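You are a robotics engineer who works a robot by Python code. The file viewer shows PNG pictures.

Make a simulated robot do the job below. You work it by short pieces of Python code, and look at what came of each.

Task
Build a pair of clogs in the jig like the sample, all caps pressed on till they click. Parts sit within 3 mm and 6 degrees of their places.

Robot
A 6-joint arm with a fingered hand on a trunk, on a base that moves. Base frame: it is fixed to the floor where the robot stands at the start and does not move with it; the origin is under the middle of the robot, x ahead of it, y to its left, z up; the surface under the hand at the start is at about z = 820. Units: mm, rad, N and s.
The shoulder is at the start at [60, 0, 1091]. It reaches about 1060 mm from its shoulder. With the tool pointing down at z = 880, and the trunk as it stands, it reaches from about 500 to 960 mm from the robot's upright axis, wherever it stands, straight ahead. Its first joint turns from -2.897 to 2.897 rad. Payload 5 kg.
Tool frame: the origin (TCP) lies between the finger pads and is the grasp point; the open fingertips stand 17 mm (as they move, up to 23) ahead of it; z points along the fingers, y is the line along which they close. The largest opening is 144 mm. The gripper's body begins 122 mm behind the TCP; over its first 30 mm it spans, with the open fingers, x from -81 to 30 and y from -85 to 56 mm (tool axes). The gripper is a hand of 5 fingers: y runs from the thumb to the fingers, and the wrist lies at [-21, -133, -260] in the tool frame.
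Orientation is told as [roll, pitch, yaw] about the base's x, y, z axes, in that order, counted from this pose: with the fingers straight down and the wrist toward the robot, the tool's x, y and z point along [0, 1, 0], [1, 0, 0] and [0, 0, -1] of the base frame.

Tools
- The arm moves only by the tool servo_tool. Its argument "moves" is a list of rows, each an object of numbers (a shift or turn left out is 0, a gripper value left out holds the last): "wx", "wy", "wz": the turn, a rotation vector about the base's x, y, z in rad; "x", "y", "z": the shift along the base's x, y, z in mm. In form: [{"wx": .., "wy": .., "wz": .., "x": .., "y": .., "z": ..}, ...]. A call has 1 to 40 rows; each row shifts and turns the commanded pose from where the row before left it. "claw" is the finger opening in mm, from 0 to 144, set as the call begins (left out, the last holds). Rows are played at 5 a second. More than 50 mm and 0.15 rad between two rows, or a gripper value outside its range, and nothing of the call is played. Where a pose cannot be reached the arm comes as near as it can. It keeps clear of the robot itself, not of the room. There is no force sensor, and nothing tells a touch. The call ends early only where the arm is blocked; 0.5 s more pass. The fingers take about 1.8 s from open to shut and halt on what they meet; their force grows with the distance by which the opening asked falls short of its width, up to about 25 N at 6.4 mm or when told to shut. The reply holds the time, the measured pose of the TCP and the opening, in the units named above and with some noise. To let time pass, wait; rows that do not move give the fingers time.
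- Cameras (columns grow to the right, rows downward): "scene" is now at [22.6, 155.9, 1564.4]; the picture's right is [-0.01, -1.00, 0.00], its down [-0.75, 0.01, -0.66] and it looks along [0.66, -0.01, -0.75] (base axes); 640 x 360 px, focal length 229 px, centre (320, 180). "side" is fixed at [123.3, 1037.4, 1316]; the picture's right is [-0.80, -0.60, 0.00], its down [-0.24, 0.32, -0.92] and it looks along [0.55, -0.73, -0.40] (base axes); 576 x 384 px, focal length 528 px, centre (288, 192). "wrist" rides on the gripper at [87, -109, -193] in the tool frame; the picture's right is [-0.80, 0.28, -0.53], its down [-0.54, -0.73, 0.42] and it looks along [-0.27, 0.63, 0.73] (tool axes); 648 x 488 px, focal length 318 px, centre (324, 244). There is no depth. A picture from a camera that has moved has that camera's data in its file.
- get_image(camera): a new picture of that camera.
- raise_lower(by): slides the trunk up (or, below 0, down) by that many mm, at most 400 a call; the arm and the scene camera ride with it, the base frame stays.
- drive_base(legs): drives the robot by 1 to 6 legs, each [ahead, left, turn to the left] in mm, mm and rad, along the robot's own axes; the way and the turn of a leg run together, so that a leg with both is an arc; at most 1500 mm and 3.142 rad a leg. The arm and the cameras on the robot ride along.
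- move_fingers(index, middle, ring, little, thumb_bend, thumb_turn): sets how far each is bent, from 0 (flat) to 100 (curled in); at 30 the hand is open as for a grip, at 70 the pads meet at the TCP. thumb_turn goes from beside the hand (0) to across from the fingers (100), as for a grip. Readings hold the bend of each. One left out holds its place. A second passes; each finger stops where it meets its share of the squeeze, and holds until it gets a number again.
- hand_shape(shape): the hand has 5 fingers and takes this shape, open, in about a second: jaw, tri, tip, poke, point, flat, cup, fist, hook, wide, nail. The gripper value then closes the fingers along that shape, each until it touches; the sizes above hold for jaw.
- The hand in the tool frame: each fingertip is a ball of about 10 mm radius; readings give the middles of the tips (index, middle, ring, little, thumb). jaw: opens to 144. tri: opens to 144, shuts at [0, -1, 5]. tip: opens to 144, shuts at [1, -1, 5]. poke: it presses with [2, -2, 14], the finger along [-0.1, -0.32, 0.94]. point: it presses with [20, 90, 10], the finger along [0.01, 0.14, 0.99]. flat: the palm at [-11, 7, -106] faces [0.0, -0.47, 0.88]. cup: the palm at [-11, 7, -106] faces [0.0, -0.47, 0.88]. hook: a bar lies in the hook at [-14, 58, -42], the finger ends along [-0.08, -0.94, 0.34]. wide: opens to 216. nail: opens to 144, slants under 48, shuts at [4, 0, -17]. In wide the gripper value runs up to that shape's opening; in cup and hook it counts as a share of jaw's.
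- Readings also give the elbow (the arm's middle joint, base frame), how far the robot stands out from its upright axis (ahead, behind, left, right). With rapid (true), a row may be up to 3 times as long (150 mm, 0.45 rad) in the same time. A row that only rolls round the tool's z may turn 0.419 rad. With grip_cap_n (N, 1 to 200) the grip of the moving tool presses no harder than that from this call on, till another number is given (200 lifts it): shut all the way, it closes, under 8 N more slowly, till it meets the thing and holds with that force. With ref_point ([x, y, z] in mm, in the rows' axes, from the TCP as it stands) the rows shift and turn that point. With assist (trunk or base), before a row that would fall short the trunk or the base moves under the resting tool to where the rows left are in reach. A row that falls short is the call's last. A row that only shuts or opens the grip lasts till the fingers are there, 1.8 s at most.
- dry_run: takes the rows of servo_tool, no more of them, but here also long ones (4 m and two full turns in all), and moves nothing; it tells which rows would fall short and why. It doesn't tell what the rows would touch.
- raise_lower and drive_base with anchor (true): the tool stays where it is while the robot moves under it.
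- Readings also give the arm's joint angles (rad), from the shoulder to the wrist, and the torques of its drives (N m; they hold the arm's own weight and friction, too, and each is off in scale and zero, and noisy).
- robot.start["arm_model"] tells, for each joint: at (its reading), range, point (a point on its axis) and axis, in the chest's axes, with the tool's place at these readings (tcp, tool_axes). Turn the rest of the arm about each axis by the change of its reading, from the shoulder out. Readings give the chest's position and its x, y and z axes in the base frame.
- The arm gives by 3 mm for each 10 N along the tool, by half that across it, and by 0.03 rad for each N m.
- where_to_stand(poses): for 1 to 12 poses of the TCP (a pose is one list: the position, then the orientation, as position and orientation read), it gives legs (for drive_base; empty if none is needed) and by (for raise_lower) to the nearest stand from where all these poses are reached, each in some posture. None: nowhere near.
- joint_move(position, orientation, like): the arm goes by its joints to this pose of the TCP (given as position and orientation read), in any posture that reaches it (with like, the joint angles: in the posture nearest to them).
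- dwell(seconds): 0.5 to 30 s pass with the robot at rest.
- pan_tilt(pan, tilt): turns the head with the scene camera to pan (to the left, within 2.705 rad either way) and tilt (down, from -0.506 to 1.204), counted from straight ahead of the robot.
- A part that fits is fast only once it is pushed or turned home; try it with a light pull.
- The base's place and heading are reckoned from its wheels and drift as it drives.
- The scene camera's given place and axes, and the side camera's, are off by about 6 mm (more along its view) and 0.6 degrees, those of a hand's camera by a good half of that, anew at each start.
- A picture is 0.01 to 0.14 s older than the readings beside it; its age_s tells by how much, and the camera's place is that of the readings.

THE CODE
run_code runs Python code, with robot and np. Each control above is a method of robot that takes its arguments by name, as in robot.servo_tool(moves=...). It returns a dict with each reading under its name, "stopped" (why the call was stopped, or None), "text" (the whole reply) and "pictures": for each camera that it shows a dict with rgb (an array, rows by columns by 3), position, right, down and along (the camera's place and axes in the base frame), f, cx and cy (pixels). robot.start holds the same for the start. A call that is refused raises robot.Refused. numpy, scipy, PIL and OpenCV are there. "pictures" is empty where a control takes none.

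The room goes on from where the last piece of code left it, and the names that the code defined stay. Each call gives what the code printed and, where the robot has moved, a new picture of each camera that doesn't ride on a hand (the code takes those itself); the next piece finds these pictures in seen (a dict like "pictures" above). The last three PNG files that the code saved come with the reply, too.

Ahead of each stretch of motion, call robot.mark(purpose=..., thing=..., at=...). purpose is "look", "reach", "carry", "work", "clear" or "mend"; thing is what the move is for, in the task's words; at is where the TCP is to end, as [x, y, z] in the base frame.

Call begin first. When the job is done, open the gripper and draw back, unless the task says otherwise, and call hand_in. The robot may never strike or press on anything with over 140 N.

Request:
begin()

```text
The code runs in /workdir/runs/start0.
time_s: 0.0
position: [509.2, 175.7, 1085.2]
orientation: [0.0, 0.0, -0.001]
opening: 143.7
shape: jaw
bend: [30.0, 30.0, 30.0, 30.0, 30.0, 97.0]
fingertips: [[9.1, 80.5, 4.8], [-16.2, 82.2, 6.3], [-38.6, 82.9, -0.3], [-60.6, 79.4, -26.4], [-0.3, -83.1, 2.7]]
joint angles: [-0.454, -0.25, 0.0, 2.154, -0.637, 0.801, 0.503]
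joint torques: [0.05, -13.99, 0.08, -18.67, -1.28, -1.9, 0.06]
elbow: [15.2, -22.8, 1440.1]
trunk travel left (down, up): [-500.0, 90.0]
robot x, y, heading: [0.7, -1.9, -0.001]
stands out: [617.0, 319.0, 319.0, 319.0]
chest position: [0.1, 0.3, 1090.9]
chest axes: [[1.0, 0.0, -0.0004], [0.0, 1.0, -0.0007], [0.0004, 0.0007, 1.0]]
head pan, tilt: [-0.012, 0.852]
at 0 s; pictures: scene, side
```

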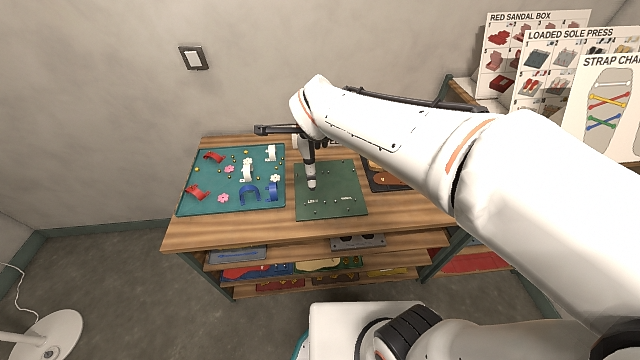

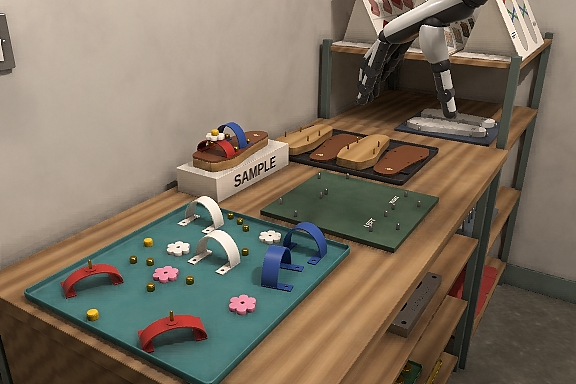

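```python
from PIL import Image
import cv2, json
print({k:v for k,v in robot.start.items() if k not in ('pictures','text')})
def getp(cam):
    r=robot.get_image(camera=cam)
    return r['pictures'][cam]
def save(p,name,box=None,s=3):
    im=Image.fromarray(np.array(p['rgb'],dtype=np.uint8))
    if box: im=im.crop(box)
    im=im.resize((int(im.width*s),int(im.height*s)),Image.LANCZOS); im.save(name)
w0=getp('wrist'); sd0=getp('side'); sc0=getp('scene')
for p in (w0,sd0,sc0): print({k:v for k,v in p.items() if k!='rgb'})
save(w0,'w.png',s=2); save(sd0,'sd.png',(150,100,460,270),5); save(sc0,'sc.png',(160,120,440,260),5)
```

```text
{'stopped': None, 'time_s': 0.0, 'position': [509.2, 175.7, 1085.2], 'orientation': [0.0, 0.0, -0.001], 'opening': 143.7, 'shape': 'jaw', 'bend': [30.0, 30.0, 30.0, 30.0, 30.0, 97.0], 'fingertips': [[9.1, 80.5, 4.8], [-16.2, 82.2, 6.3], [-38.6, 82.9, -0.3], [-60.6, 79.4, -26.4], [-0.3, -83.1, 2.7]], 'joint angles': [-0.454, -0.25, 0.0, 2.154, -0.637, 0.801, 0.503], 'joint torques': [0.05, -13.99, 0.08, -18.67, -1.28, -1.9, 0.06], 'elbow': [15.2, -22.8, 1440.1], 'trunk travel left (down, up)': [-500.0, 90.0], 'robot x, y, heading': [0.7, -1.9, -0.001], 'stands out': [617.0, 319.0, 319.0, 319.0], 'chest position': [0.1, 0.3, 1090.9], 'chest axes': [[1.0, 0.0, -0.0004], [0.0, 1.0, -0.0007], [0.0004, 0.0007, 1.0]], 'head pan, tilt': [-0.012, 0.852], 'arm_model': {'at': [-0.45448, -0.25028, 0.0, 2.15443, -0.63617, 0.80023, 0.50213], 'range': [[-2.86234, 2.86234], [-1.46608, 2.05949], [0.0, 0.0], [0.03491, 2.56563], [-2.86234, 2.86234], [-2.86234, 2.86234], [-3.00197, 3.00197]], 'point': [[59.7, -0.7, -171.4], [59.6, -0.8, 0.3], [35.9, -12.4, 103.1], [14.8, -22.9, 352.6], [137.8, 37.2, 346.7], [374.7, 153.0, 255.6], [416.8, 153.1, 199.7]], 'axis': [[0.0004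, 0.0007, -1.0], [-0.4391, 0.8985, 0.0005], [0.0, 0.0, 0.0], [-0.4391, 0.8985, 0.0005], [0.8491, 0.4151, -0.3266], [-0.0322, 0.7598, -0.6493], [0.6018, 0.0013, -0.7986]], 'slides': [False, False, False, False, False, False, False], 'tcp': [508.0, 174.7, -4.5], 'tool_axes': [[-0.0004, 1.0, 0.0013], [1.0, 0.0004, 0.0], [0.0, 0.0013, -1.0]]}}
{'position': array([ 399.7,  264.3, 1279.6]), 'right': array([ 0.2848, -0.7962,  0.5338]), 'down': array([-0.7258, -0.5429, -0.4224]), 'along': array([ 0.6261, -0.2672, -0.7325]), 'f': 317.6, 'cx': 324.0, 'cy': 244.0, 'age_s': 0.033}
{'position': array([ 123.3, 1037.4, 1316. ]), 'right': array([-0.7987, -0.6018,  0.    ]), 'down': array([-0.2393,  0.3176, -0.9175]), 'along': array([ 0.5521, -0.7328, -0.3977]), 'f': 527.5, 'cx': 288.0, 'cy': 192.0, 'age_s': 0.029}
{'position': array([  22.6,  155.9, 1564.4]), 'right': array([-1.270e-02, -9.999e-01,  7.000e-04]), 'down': array([-0.7526,  0.009 , -0.6585]), 'along': array([ 0.6584, -0.0089, -0.7526]), 'f': 228.7, 'cx': 320.0, 'cy': 180.0, 'age_s': 0.031}
at 0 s; pictures: w.png, sd.png, sc.png
```

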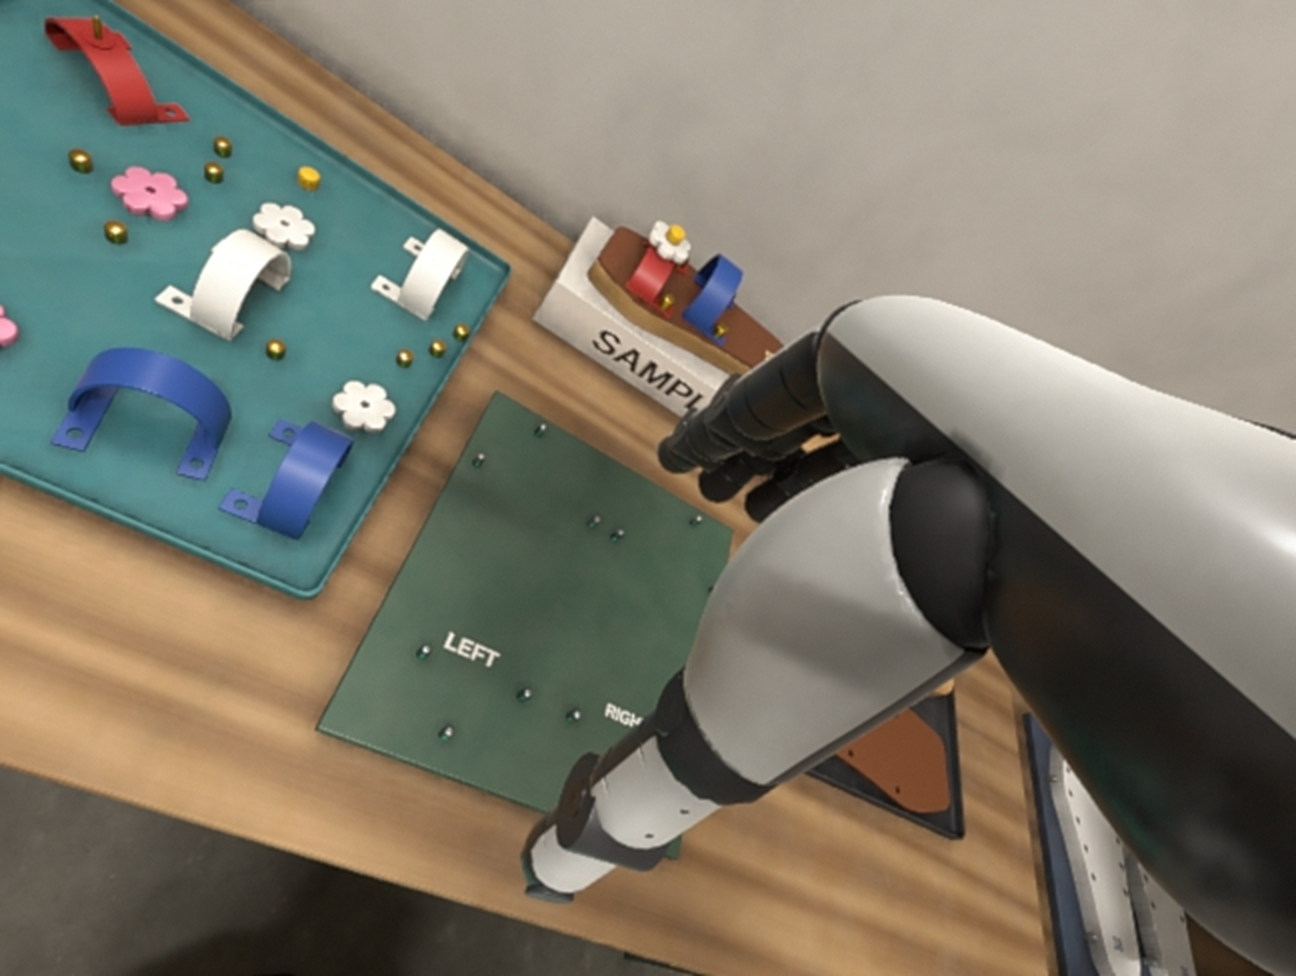

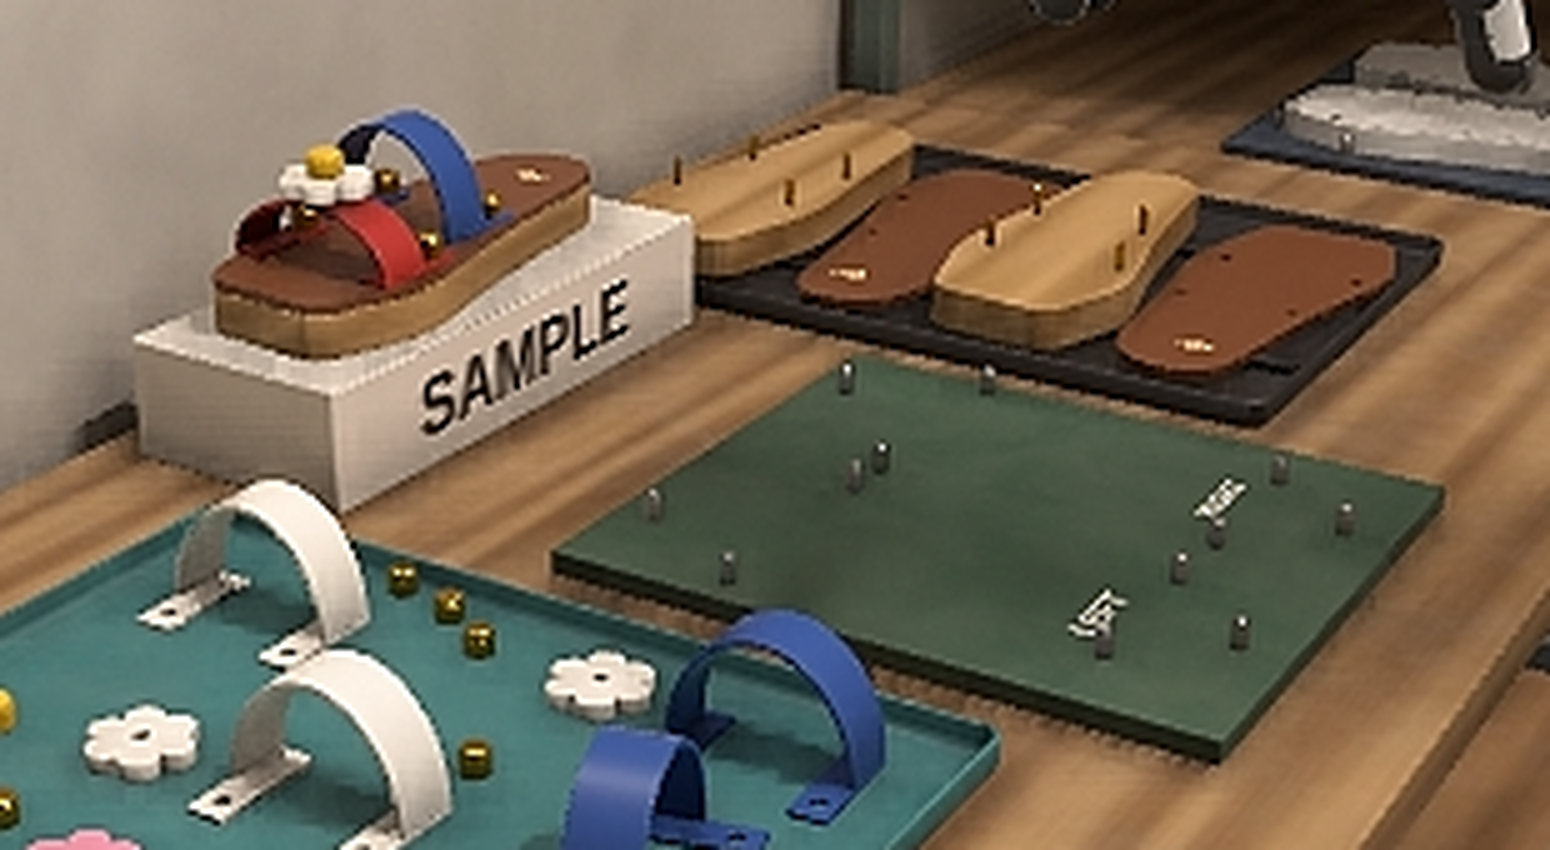

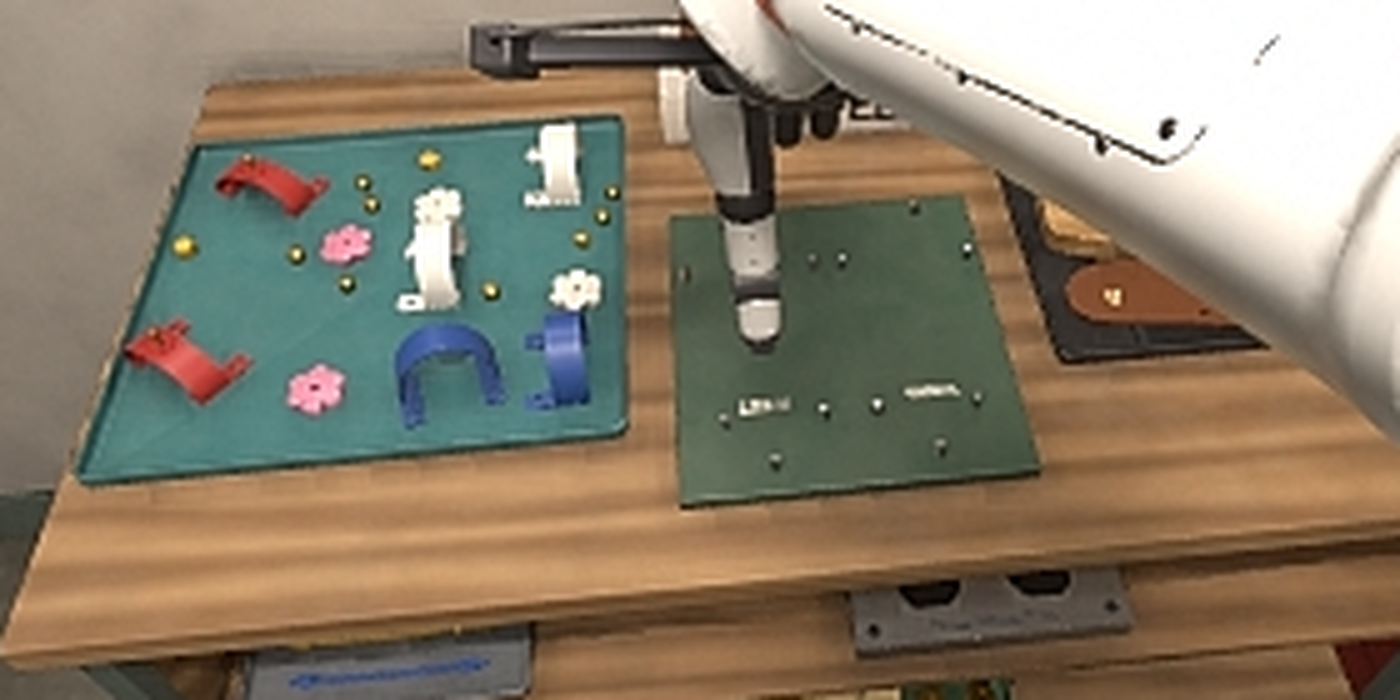

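```python
import time
def avg(cam,n=8):
    ps=[];rs=[]
    for i in range(n):
        r=robot.get_image(camera=cam); ps.append(r['pictures'][cam]); rs.append(r)
    p=dict(ps[-1]); p['rgb']=np.mean([q['rgb'].astype(float) for q in ps],axis=0)
    for k in ('position','right','down','along'): p[k]=np.mean([q[k] for q in ps],axis=0)
    p['r']={k:v for k,v in rs[-1].items() if k not in('pictures','text')}
    p['std']=np.std([q['rgb'].astype(float) for q in ps],axis=0).mean()
    p['allpos']=np.array([q['position'] for q in ps])
    return p
r=robot.get_image(camera='wrist'); print(r['text']); print(r.keys())
W0=avg('wrist');SD0=avg('side');SC0=avg('scene')
print(W0['std'],SD0['std'],SC0['std'],W0['allpos'],W0['r'])
save(W0,'w.png',(250,90,420,220),8); save(SD0,'sd.png',(170,110,300,200),11); save(SD0,'sd2.png',(10,180,360,384),4.4)
```

```text
taken
dict_keys(['stopped', 'text', 'taken', 'pictures'])
3.6925574383698216 0.6900010703088402 0.7883101065104873 [[ 399.7  264.3 1279.6]
 [ 399.7  264.3 1279.6]
 [ 399.7  264.3 1279.6]
 [ 399.7  264.3 1279.6]
 [ 399.7  264.3 1279.6]
 [ 399.7  264.3 1279.6]
 [ 399.7  264.3 1279.6]
 [ 399.7  264.3 1279.6]] {'stopped': None, 'taken': ''}
at 0 s; pictures: w.png, sd.png, sd2.png
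```

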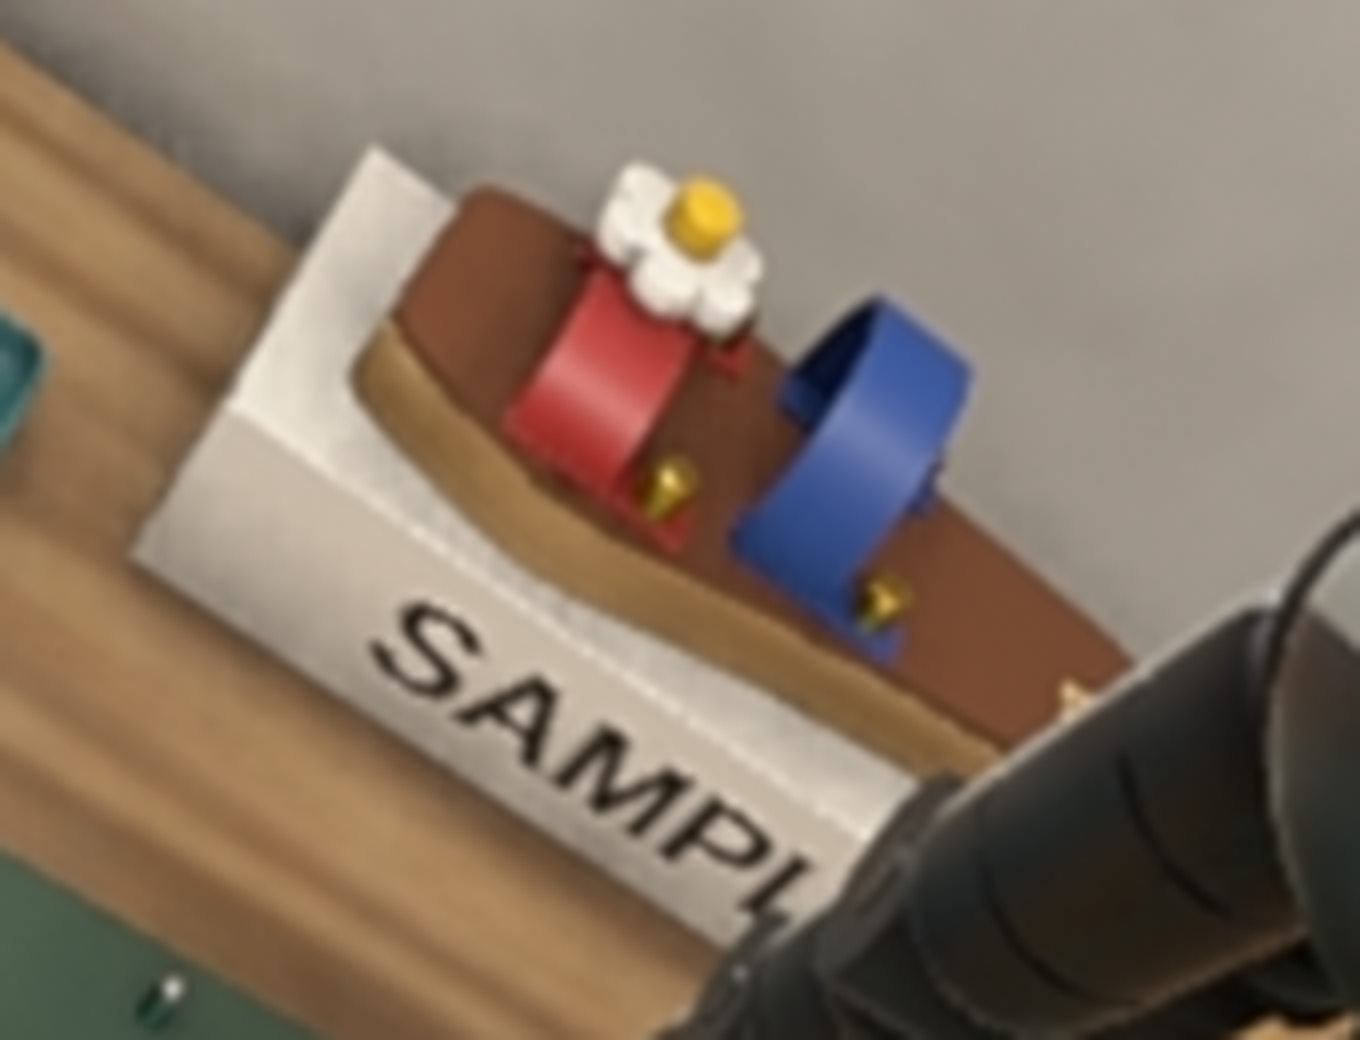

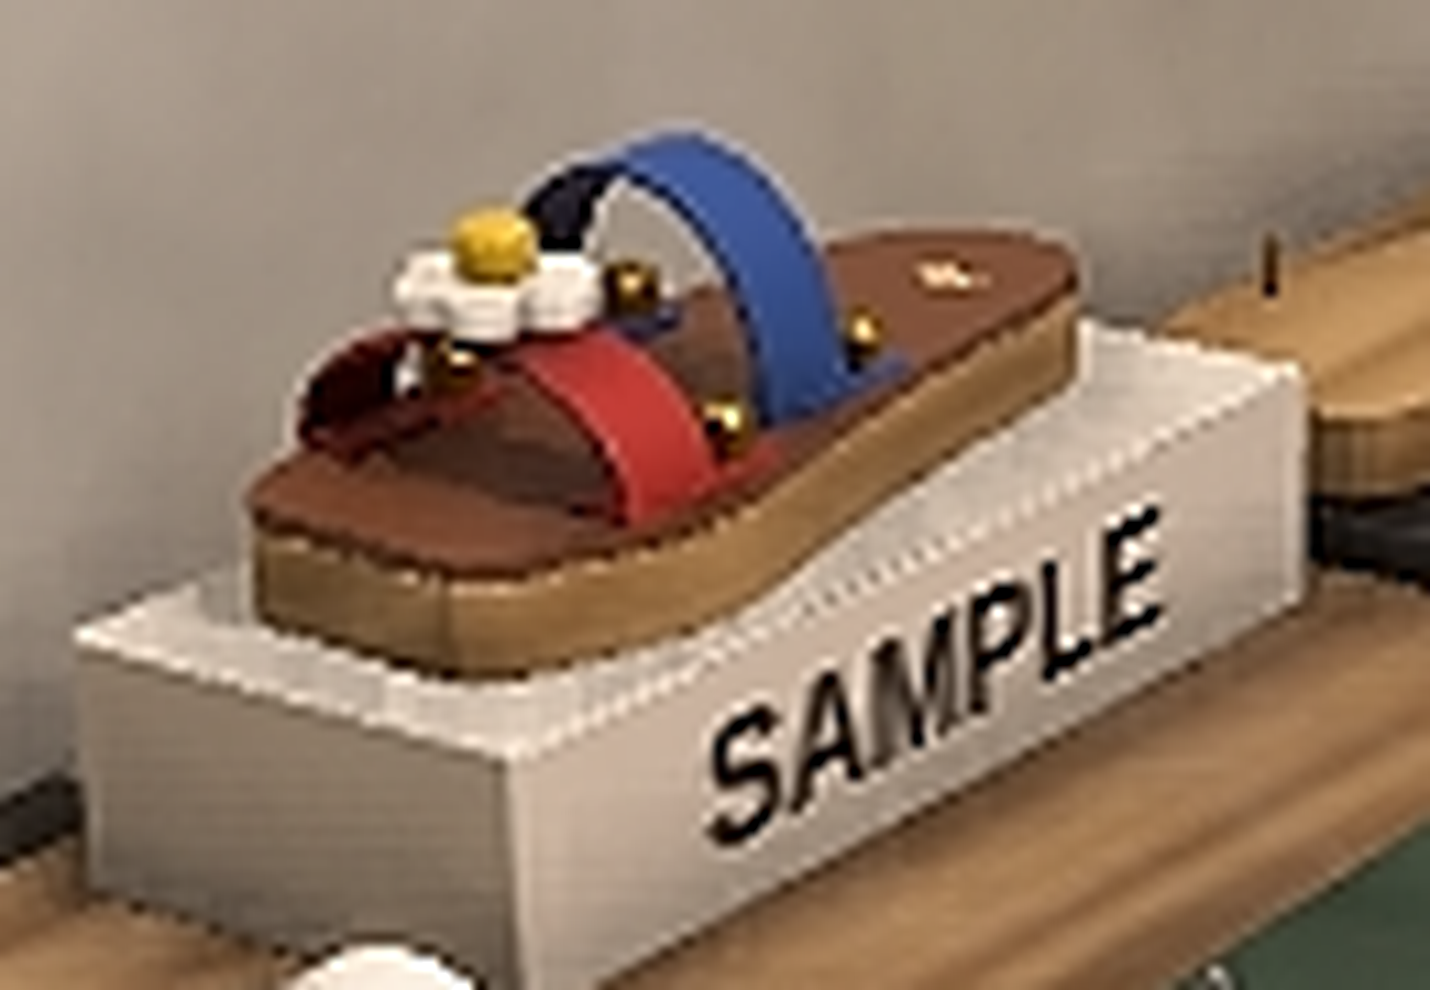

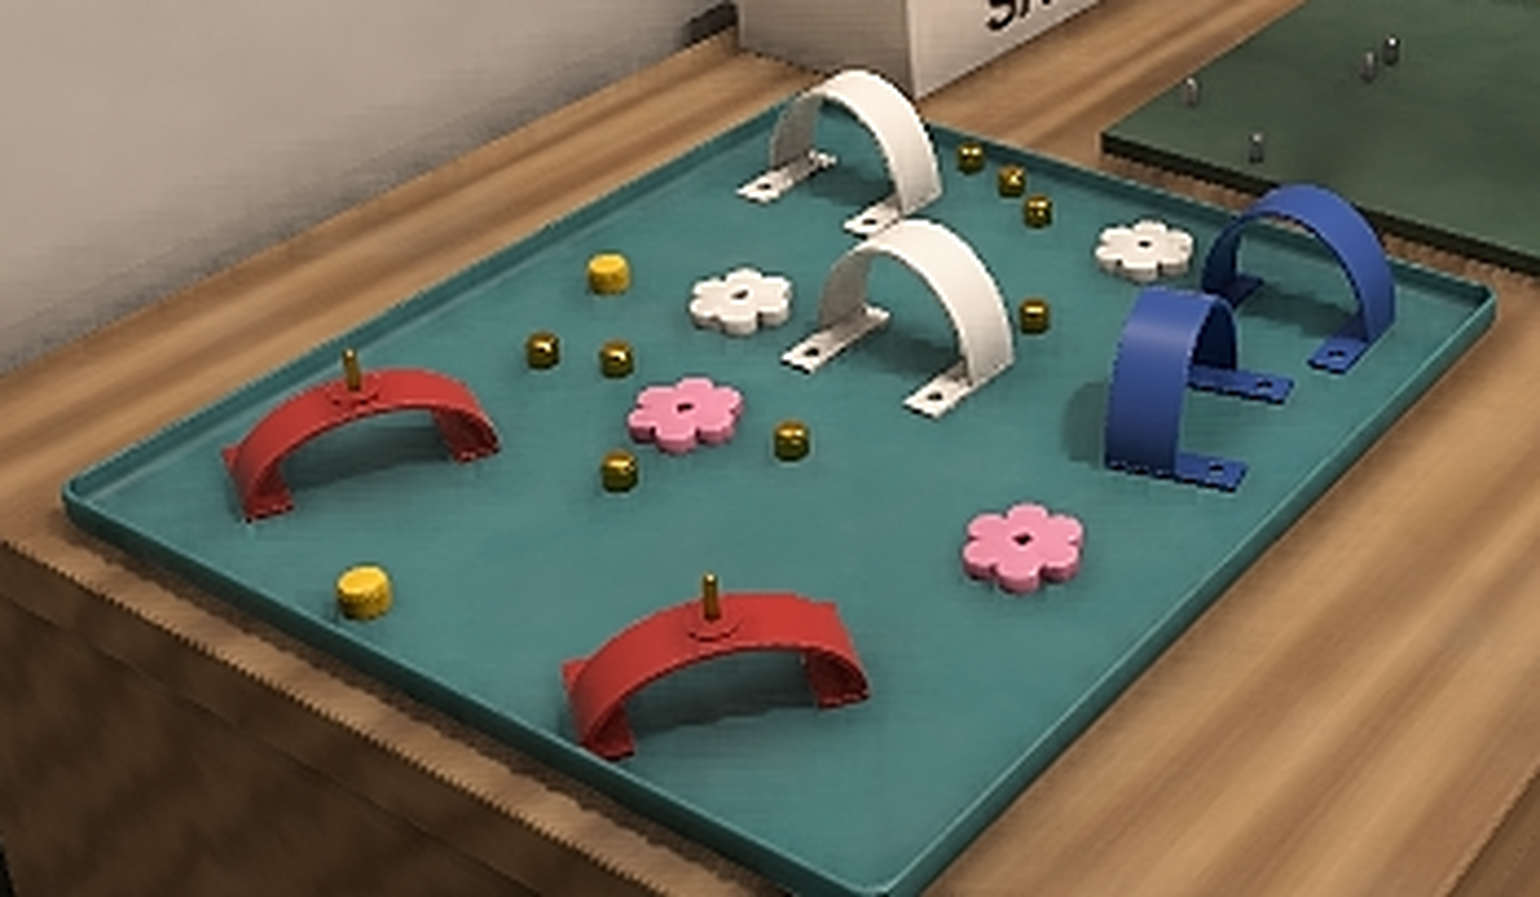

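```python
from scipy.spatial.transform import Rotation as Rot
from scipy.optimize import least_squares
from PIL import ImageDraw
np.set_printoptions(precision=2,suppress=True,linewidth=150)
def ray(p,u,v):
    d=p['along']+p['right']*(u-p['cx'])/p['f']+p['down']*(v-p['cy'])/p['f']; return d/np.linalg.norm(d)
def proj(p,X):
    d=np.asarray(X,float)-p['position']; z=d@p['along']
    return np.stack([p['cx']+p['f']*(d@p['right'])/z,p['cy']+p['f']*(d@p['down'])/z],-1)
def onz(p,u,v,z):
    d=ray(p,u,v); return p['position']+d*(z-p['position'][2])/d[2]
def tri(obs):
    A=np.zeros((3,3));b=np.zeros(3)
    for p,u,v in obs:
        d=ray(p,u,v);M=np.eye(3)-np.outer(d,d);A+=M;b+=M@p['position']
    X=np.linalg.solve(A,b)
    return X,[proj(p,X)-np.array([u,v]) for p,u,v in obs]
# pixel coords here are continuous: pixel i spans i..i+1
def view(p,name,box=None,s=None,pts=None,lines=None,step=None,gain=1.0,gamma=1.0):
    a=np.clip(np.array(p['rgb'],float)*gain,0,255); a=255*(a/255)**gamma
    im=Image.fromarray(a.astype(np.uint8))
    if box is None: box=(0,0,im.width,im.height)
    box=[int(round(b)) for b in box]
    if s is None: s=min(1400/(box[2]-box[0]),1050/(box[3]-box[1]))
    im=im.crop(box); im=im.resize((int(round(im.width*s)),int(round(im.height*s))),Image.BICUBIC)
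    d=ImageDraw.Draw(im)
    if step is None: step=10 if s>=5 else (20 if s>=2.5 else 50)
    for u in range((box[0]//step+1)*step,box[2],step):
        x=(u-box[0])*s; d.line([x,0,x,8],fill=(255,255,0)); d.text((x+2,8),str(u),fill=(255,255,0))
    for v in range((box[1]//step+1)*step,box[3],step):
        y=(v-box[1])*s; d.line([0,y,8,y],fill=(255,255,0)); d.text((10,y-5),str(v),fill=(255,255,0))
    if pts is not None:
        for q in pts:
            x=(q[0]-box[0])*s;y=(q[1]-box[1])*s
            d.line([x-4,y,x+4,y],fill=(0,255,255)); d.line([x,y-4,x,y+4],fill=(0,255,255))
    if lines is not None:
        for L in lines:
            d.line([((q[0]-box[0])*s,(q[1]-box[1])*s) for q in L],fill=(0,255,0))
    if name: im.save(name)
    return im
w=lambda u,v:(W0,u/2,v/2)
s2=lambda u,v:(SD0,10+u/4.4,180+v/4.4)
s1=lambda u,v:(SD0,150+u/5,100+v/5)
c=lambda u,v:(SC0,160+u/5,120+v/5)
O={'g1':[w(80,160),s2(619,471),c(296,254)],'g2':[w(222,146),s2(543,350),c(363,182)],'g3':[w(213,172),s2(617,359),c(372,204)],
'g4':[w(116,232),s2(791,440),c(347,284)],'g5':[w(275,349),s2(1034,315),c(491,290)],'g6':[w(404,357),s2(1038,211),c(582,238)],
'g7':[w(438,348),s2(1012,181),c(602,216)],'g8':[w(461,331),s2(971,156),c(612,191)],'y1':[w(309,178),s2(608,273),c(429,159)],'y2':[s2(364,592),c(184,246)],
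'fw1':[w(285,224),s2(741,294)],'fw2':[w(365,404),s2(1145,244),c(576,287)],'fp1':[w(151,190),s2(685,407),c(346,243)],
'jFL':[w(496,392),s1(552,553),c(670,216)],'jNL':[w(317,728),s1(1222,741),c(680,502)],'jNR':[s1(1444,488),c(1041,468)],'jFR':[s1(866,352),c(964,196)],
'pL_toe':[w(541,430),s1(654,503)],'pL_fo':[w(479,460),s1(728,566),c(685,273)],'pL_fi':[w(593,521),s1(856,474),c(812,261)],'pR_fi':[w(617,535),s1(881,457),c(842,261)],
'pR_toe':[w(696,521),s1(847,377),c(914,207)],'pR_fo':[s1(989,379),c(967,250)],'pL_ho':[w(423,652),s1(1104,644),c(725,419)],'pL_hi':[w(524,694),s1(1181,567),c(825,410)],
'pL_h':[w(447,733),s1(1241,632),c(776,462)],'pR_hi':[w(573,715),s1(1217,531),c(877,405)],'pR_ho':[s1(1280,468),c(977,400)],'pR_h':[s1(1345,519),c(941,449)],
'samp_y':[w(676,234),s1(324,158)]}
P0={}
for k,o in O.items():
    X,e=tri(o);P0[k]=X;print(k,X,np.round(np.array(e).ravel(),1))
for nm,u,v in [('s1a',678,183),('s1b',754,157),('s1c',790,204),('s1d',847,178),('s2a',991,244),('s2b',1038,211),('s2c',1120,268),('s2d',1143,233)]:
    print(nm,onz(*s1(u,v),840))
view(SD0,'sd.png',(265,115,450,195))
```

```text
g1 [733.98 593.19 830.6 ] [-2.6  0.7  1.4  2.4  0.3 -1.7]
g2 [825.53 555.64 831.45] [-1.9  0.3  1.5  2.3  0.2 -1.5]
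g3 [796.97 541.57 830.71] [-1.5  0.8  1.6  2.3  0.1 -1.6]
g4 [698.95 540.01 829.88] [-2.3  1.2  1.6  2.5  0.2 -1.8]
g5 [687.85 414.18 830.71] [-0.9  1.2  1.4  2.  -0.1 -1.5]
g6 [748.28 343.   831.33] [-0.5  1.2  1.1  1.6 -0.2 -1.3]
g7 [777.14 327.69 831.19] [-0.7  1.   1.3  1.8 -0.1 -1.4]
g8 [808.23 321.66 832.56] [-0.4  0.9  1.3  1.8 -0.2 -1.3]
y1 [854.43 499.01 832.42] [-1.6 -0.2  1.4  2.   0.3 -1.2]
y2 [739.33 695.33 834.01] [ 2.4  3.  -0.3 -1.3]
fw1 [796.05 478.25 835.47] [ 0.3 -1.   0.6  0.7]
fw2 [687.77 341.19 833.08] [-0.4  1.4  1.2  1.8 -0.2 -1.4]
fp1 [745.23 551.34 832.78] [-2.3  0.8  1.5  2.4  0.2 -1.7]
jFL [773.86 266.27 832.2 ] [ 0.3  0.7  1.4  1.9 -0.4 -1.2]
jNL [475.28 240.25 830.88] [ 0.4  2.7  1.4  2.3 -0.4 -1.9]
jNR [500.44 -33.4  829.48] [ 1.8  1.5 -0.1 -1.3]
jFR [794.05  -5.56 834.71] [ 1.4  1.6 -0.1 -1.1]
pL_toe [758.44 218.33 845.49] [ 0.3 -0.8  0.5  0.5]
pL_fo [695.64 247.31 841.53] [-0.1  1.2  1.3  1.9 -0.3 -1.5]
pL_fi [706.08 138.46 842.22] [ 0.7  1.4  0.9  1.6 -0.5 -1.2]
pR_fi [709.18 112.44 839.82] [ 0.8  1.4  1.1  1.9 -0.6 -1.4]
pR_toe [773.15  44.31 841.68] [ 0.7  0.8  1.1  1.8 -0.4 -1.2]
pR_fo [719.14   0.36 840.32] [ 1.4  1.5 -0.1 -1.1]
pL_ho [542.87 208.72 837.85] [ 0.6  1.7  1.1  1.7 -0.4 -1.3]
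pL_hi [549.72 131.38 838.97] [ 1.1  1.9  0.9  1.8 -0.6 -1.3]
pL_h [503.71 169.04 838.26] [ 0.6  2.3  1.1  2.  -0.4 -1.6]
pR_hi [553.63  90.56 838.97] [ 1.3  1.6  1.   1.8 -0.6 -1.2]
pR_ho [560.16   9.56 837.59] [ 2.1  1.9 -0.2 -1.6]
pR_h [514.35  42.19 837.35] [ 2.1  1.9 -0.2 -1.6]
samp_y [950.23 214.32 962.59] [ 0.7 -1.4  0.6  1.1]
s1a [1040.84 -168.5   840.  ]
s1b [1035.59 -239.15  840.  ]
s1c [ 963.88 -175.47  840.  ]
s1d [ 965.58 -237.72  840.  ]
s2a [ 832.44 -183.72  840.  ]
s2b [ 841.41 -251.27  840.  ]
s2c [ 755.22 -191.09  840.  ]
s2d [ 773.7  -252.15  840.  ]
at 0 s; pictures: sd.png
```

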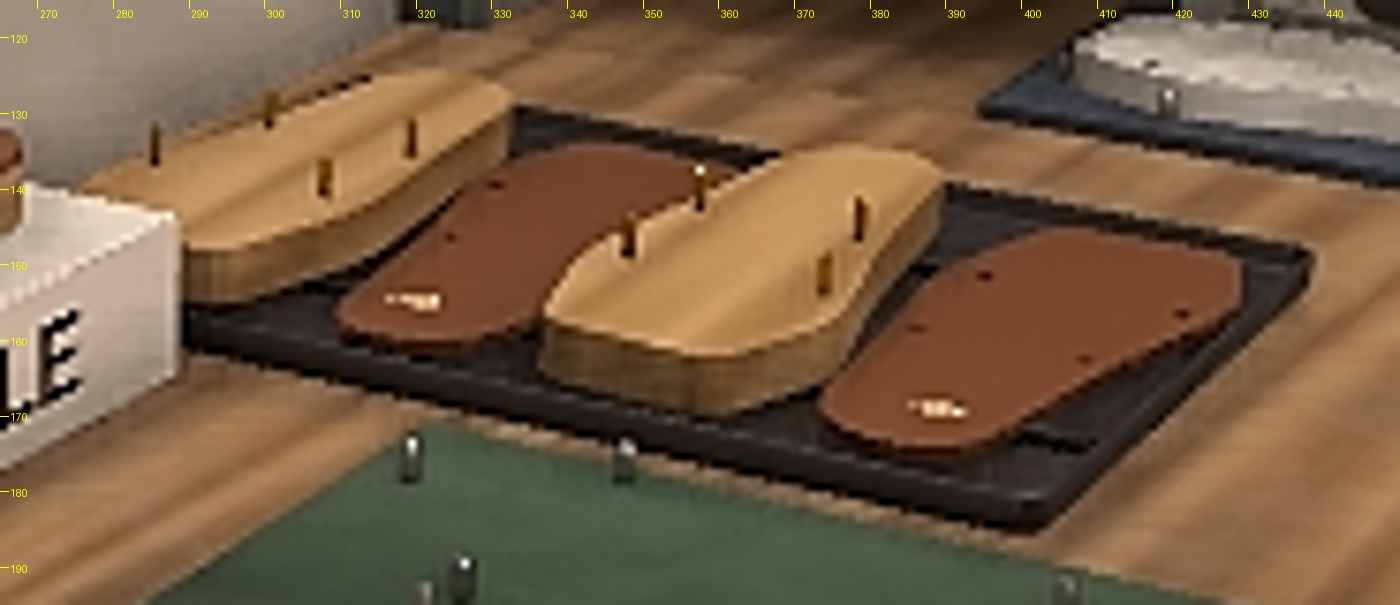

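```python
def adj(p,d):
    q=dict(p); R=Rot.from_rotvec(d[3:]).as_matrix()
    q['position']=p['position']+d[:3]
    for k in('right','down','along'): q[k]=R@p[k]
    return q
keys=list(O.keys()); cams={id(W0):0,id(SD0):1,id(SC0):2}; base=[W0,SD0,SC0]
def res(x):
    cs=[adj(base[i],x[6*i:6*i+6]) for i in range(3)]; r=[]
    for j,k in enumerate(keys):
        X=x[18+3*j:21+3*j]
        for p,u,v in O[k]: r+=list((proj(cs[cams[id(p)]],X)-[u,v])/0.4)
    for i,s in enumerate((0.55,1,1)): r+=list(x[6*i:6*i+3]/(4*s))+list(x[6*i+3:6*i+6]/(0.007*s))
    g=lambda ks:np.array([x[18+3*keys.index(k)+2] for k in ks])
    for ks in (['g%d'%i for i in range(1,9)],[k for k in keys if k[0]=='p'],[k for k in keys if k[0]=='j']):
        z=g(ks); r+=list((z-z.mean())/0.7)
    return np.array(r)
x0=np.r_[np.zeros(18),np.concatenate([P0[k] for k in keys])]
sol=least_squares(res,x0,loss='soft_l1'); print(sol.cost); print(sol.x[:18].reshape(3,6)*[1,1,1,57.3,57.3,57.3])
P1={k:sol.x[18+3*j:21+3*j] for j,k in enumerate(keys)}
for k in keys: print(k,P1[k])
W0a,SD0a,SC0a=[adj(base[i],sol.x[6*i:6*i+6]) for i in range(3)]
def ortho(p,xr,yr,z,s=3,name=None,pts=None,grid=20,gain=1.0,lines=None):
    # picture up = +x, picture left = +y
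    H=int((xr[1]-xr[0])*s);Wd=int((yr[1]-yr[0])*s)
    xs=xr[1]-(np.arange(H)+.5)/s; ys=yr[1]-(np.arange(Wd)+.5)/s
    X=np.stack(np.broadcast_arrays(xs[:,None],ys[None,:],np.array(float(z))),-1)
    uv=proj(p,X).astype(np.float32)-0.5
    a=cv2.remap(np.array(p['rgb'],np.float32),uv[...,0],uv[...,1],cv2.INTER_CUBIC)
    im=Image.fromarray(np.clip(a*gain,0,255).astype(np.uint8)); d=ImageDraw.Draw(im)
    for x in range(int(np.ceil(xr[0]/grid))*grid,int(xr[1]),grid):
        v=(xr[1]-x)*s; d.line([0,v,8,v],fill=(255,255,0)); d.text((10,v-5),str(x),fill=(255,255,0))
    for y in range(int(np.ceil(yr[0]/grid))*grid,int(yr[1]),grid):
        u=(yr[1]-y)*s; d.line([u,0,u,8],fill=(255,255,0)); d.text((u-8,10),str(y),fill=(255,255,0))
    if pts is not None:
        for q in pts:
            x=(yr[1]-q[1])*s;y=(xr[1]-q[0])*s
            d.line([x-4,y,x+4,y],fill=(0,255,255)); d.line([x,y-4,x,y+4],fill=(0,255,255))
    if lines is not None:
        for L in lines: d.line([((yr[1]-q[1])*s,(xr[1]-q[0])*s) for q in L],fill=(0,255,0))
    if name: im.save(name)
    return im
ortho(SD0a,(560,1100),(-400,0),848,2,'o1.png')
ortho(SC0a,(380,1100),(-400,760),830,1.3,'o2.png',grid=50)
ortho(W0a,(440,1100),(-250,700),830,1.5,'o3.png',grid=50)
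```

```text
13.494955641199422
[[-0.95 -1.9   0.13 -0.06  0.08  0.1 ]
 [-0.6   3.31  2.73  0.17  0.49  0.05]
 [ 7.06  2.63 -3.61  0.1  -0.13 -0.29]]
g1 [738.76 594.08 825.39]
g2 [831.48 556.39 825.4 ]
g3 [802.23 542.55 825.33]
g4 [703.38 540.52 825.24]
g5 [691.72 414.2  825.53]
g6 [752.91 342.63 825.51]
g7 [782.34 326.92 825.37]
g8 [814.16 320.9  825.76]
y1 [860.87 499.09 825.5 ]
y2 [748.5  696.   826.86]
fw1 [798.54 479.15 827.64]
fw2 [691.44 340.92 828.03]
fp1 [750.25 551.99 827.48]
jFL [777.6  265.81 827.23]
jNL [476.76 239.86 827.95]
jNR [501.92 -30.88 827.45]
jFR [799.3   -7.4  827.87]
pL_toe [762.72 215.22 835.82]
pL_fo [699.86 246.13 835.89]
pL_fi [710.29 136.78 836.05]
pR_fi [712.27 111.5  835.54]
pR_toe [777.68  41.77 835.73]
pR_fo [722.36   0.5  835.62]
pL_ho [544.03 208.3  835.26]
pL_hi [551.17 130.88 835.72]
pL_h [505.11 168.46 835.63]
pR_hi [554.88  89.95 835.71]
pR_ho [562.67  11.43 835.47]
pR_h [516.6   44.23 835.48]
samp_y [956.69 211.85 954.51]
at 0 s; pictures: o1.png, o2.png, o3.png
```

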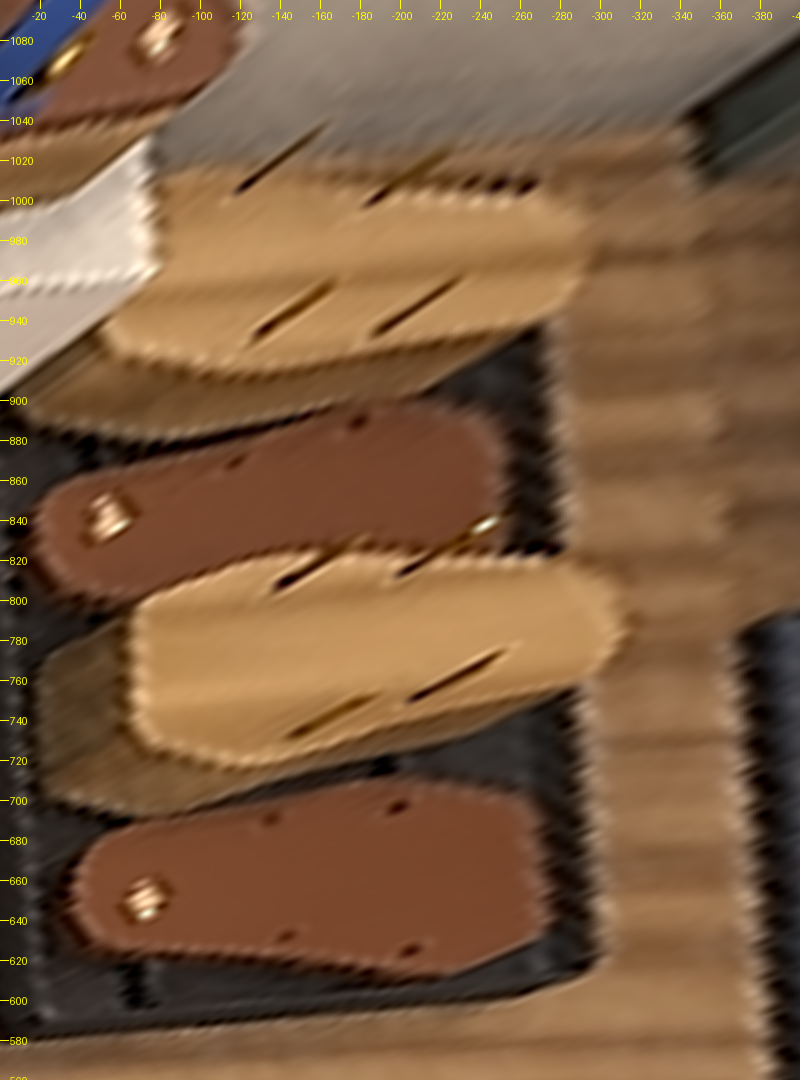

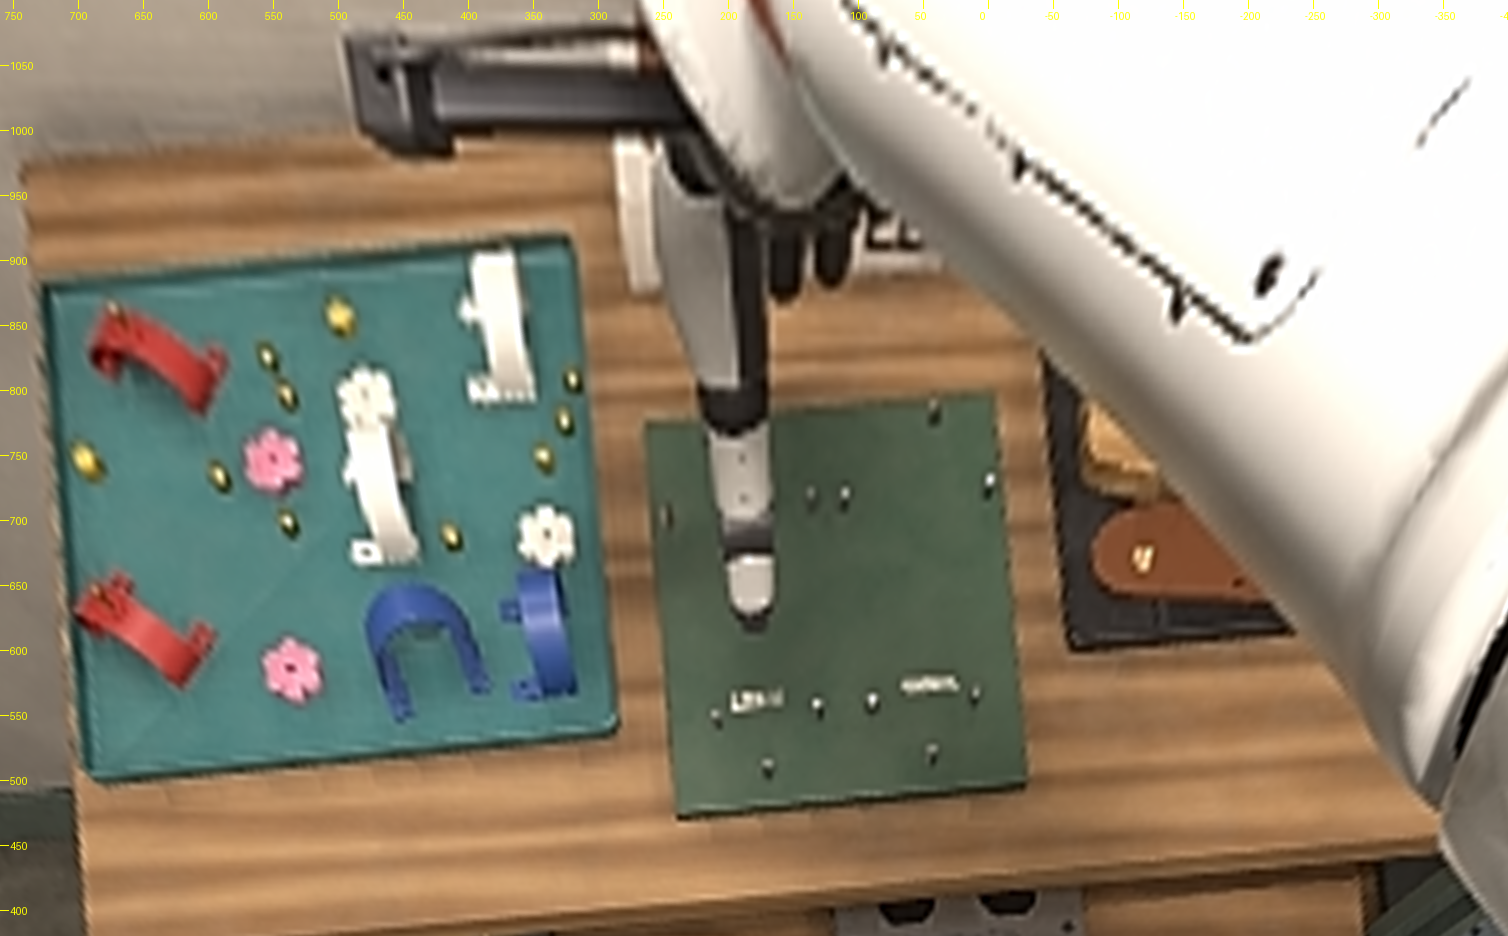

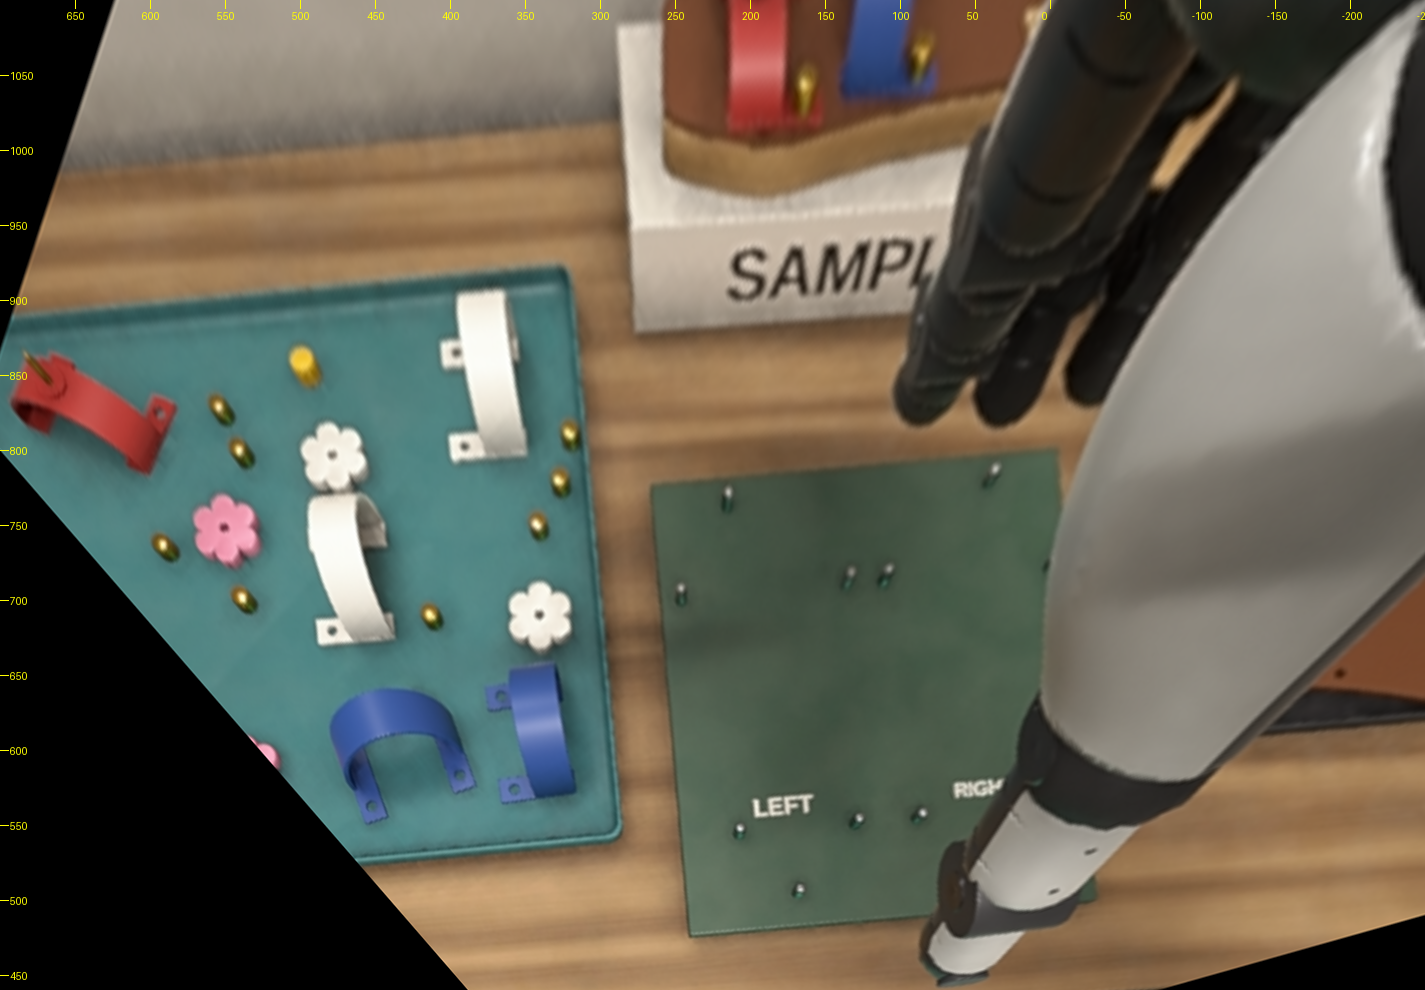

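```python
R0=np.array([[0,1,0],[1,0,0],[0,0,-1]],float).T
def Rof(o): return Rot.from_euler('xyz',o).as_matrix()@R0
def rpy(R): return Rot.from_matrix(R@R0.T).as_euler('xyz')
def Ryaw(deg,roll=0,pitch=0): return Rof([np.radians(roll),np.radians(pitch),np.radians(deg)])
class S: pass
st=S(); st.p=np.array(robot.start['position']); st.R=Rof(robot.start['orientation']); st.last=robot.start; st.log=[]
def mkrows(way,v=42,wmax=0.135,p0=None,Rs=None,ease=True,nmin=1):
    P=[np.array(st.p if p0 is None else p0,float)];Rr=[st.R if Rs is None else Rs]
    for q,R in way: P.append(np.array(q,float)); Rr.append(Rr[-1] if R is None else R)
    rv=[Rot.from_matrix(Rr[i+1]@Rr[i].T).as_rotvec() for i in range(len(way))]
    vs=v if hasattr(v,'__len__') else [v]*len(way)
    T=np.r_[0,np.cumsum([max(np.linalg.norm(P[i+1]-P[i])/vs[i],np.linalg.norm(rv[i])/wmax,1e-6) for i in range(len(way))])]
    n=max(nmin,int(np.ceil(T[-1]-1e-6)))
    wts=np.ones(n)
    if ease and n>=3: wts=np.r_[0.5,np.ones(n-1),0.5]
    ts=np.cumsum(wts)/wts.sum()*T[-1]
    rows=[];pp=P[0];RR=Rr[0]
    for t in ts:
        i=min(max(np.searchsorted(T,t)-1,0),len(way)-1); a=min((t-T[i])/(T[i+1]-T[i]),1)
        q=P[i]+a*(P[i+1]-P[i]); R=Rot.from_rotvec(a*rv[i]).as_matrix()@Rr[i]
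        d=q-pp; wv=Rot.from_matrix(R@RR.T).as_rotvec()
        rows.append(dict(x=float(d[0]),y=float(d[1]),z=float(d[2]),wx=float(wv[0]),wy=float(wv[1]),wz=float(wv[2]))); pp=q;RR=R
    return rows,pp,RR
def show(r):
    print('t',r.get('time_s'),'pos',r['position'],'rpy',np.round(np.degrees(r['orientation']),2),'err',np.round(np.array(r['position'])-st.p,1),'open',r['opening'],'stopped',r['stopped'])
def go(way,v=42,claw=None,wmax=0.135,hold=0,quiet=False,ease=True,nmin=1,**kw):
    rows,pp,RR=mkrows(way,v,wmax,ease=ease,nmin=nmin)
    rows+= [dict(x=0.0)]*hold
    if claw is not None: kw['claw']=float(claw)
    assert len(rows)<=40,len(rows)
    r=robot.servo_tool(moves=rows,**kw)
    st.p=pp;st.R=RR;st.last=r; st.log.append((pp.copy(),RR.copy(),{k:v for k,v in r.items() if k not in('pictures',)}))
    if not quiet: show(r)
    return r
def dry(way,p0=None,Rs=None):
    rows,_,_=mkrows(way,v=100,wmax=0.3,p0=p0,Rs=Rs,ease=False)
    r=robot.dry_run(moves=rows); print(r['text']); return r
dry([((770,-175,960),Ryaw(5)),((770,-175,840),None),((770,-175,900),None),((630,180,900),Ryaw(-85)),((630,180,840),None)])
dry([((955,-170,960),Ryaw(5)),((955,-170,840),None)])
dry([((650,-170,960),Ryaw(5)),((650,-170,830),None),((650,-170,900),None),((630,180,900),Ryaw(95)),((630,180,850),None)])
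print(robot.where_to_stand(poses=[[955,-170,840,0,0,0.087],[630,180,840,0,0,-1.48],[630,50,840,0,0,1.66],[650,-170,830,0,0,0.087]])['text'])
```

```text
every row is in reach
fingertips at the last pose, as now bent (base frame): [[645.0, 100.0, 836.0], [621.0, 97.0, 835.0], [598.0, 94.0, 841.0], [575.0, 95.0, 867.0], [622.0, 262.0, 838.0]]
would fall short: row 6, 7 (row 6: the arm is stretched; short by 38.0 mm and 0.0 rad; no clear posture reaches the last pose from here; it does with the base 100.0 mm ahead and 0.0 to the left; it does with the tool turned by [0.052, -0.524, 0.0] rad about the base axes; with assist the robot looks for a place from which the rows are in reach)
fingertips at the last pose, as now bent (base frame): [[1034.0, -154.0, 836.0], [1037.0, -179.0, 835.0], [1040.0, -201.0, 841.0], [1039.0, -224.0, 867.0], [871.0, -177.0, 838.0]]
every row is in reach
fingertips at the last pose, as now bent (base frame): [[613.0, 260.0, 846.0], [638.0, 263.0, 845.0], [661.0, 266.0, 851.0], [683.0, 265.0, 877.0], [637.0, 97.0, 848.0]]
legs: [[75.0, 0.0, 0.0]]
by: 0.0
at 0 s; pictures: scene, side
```

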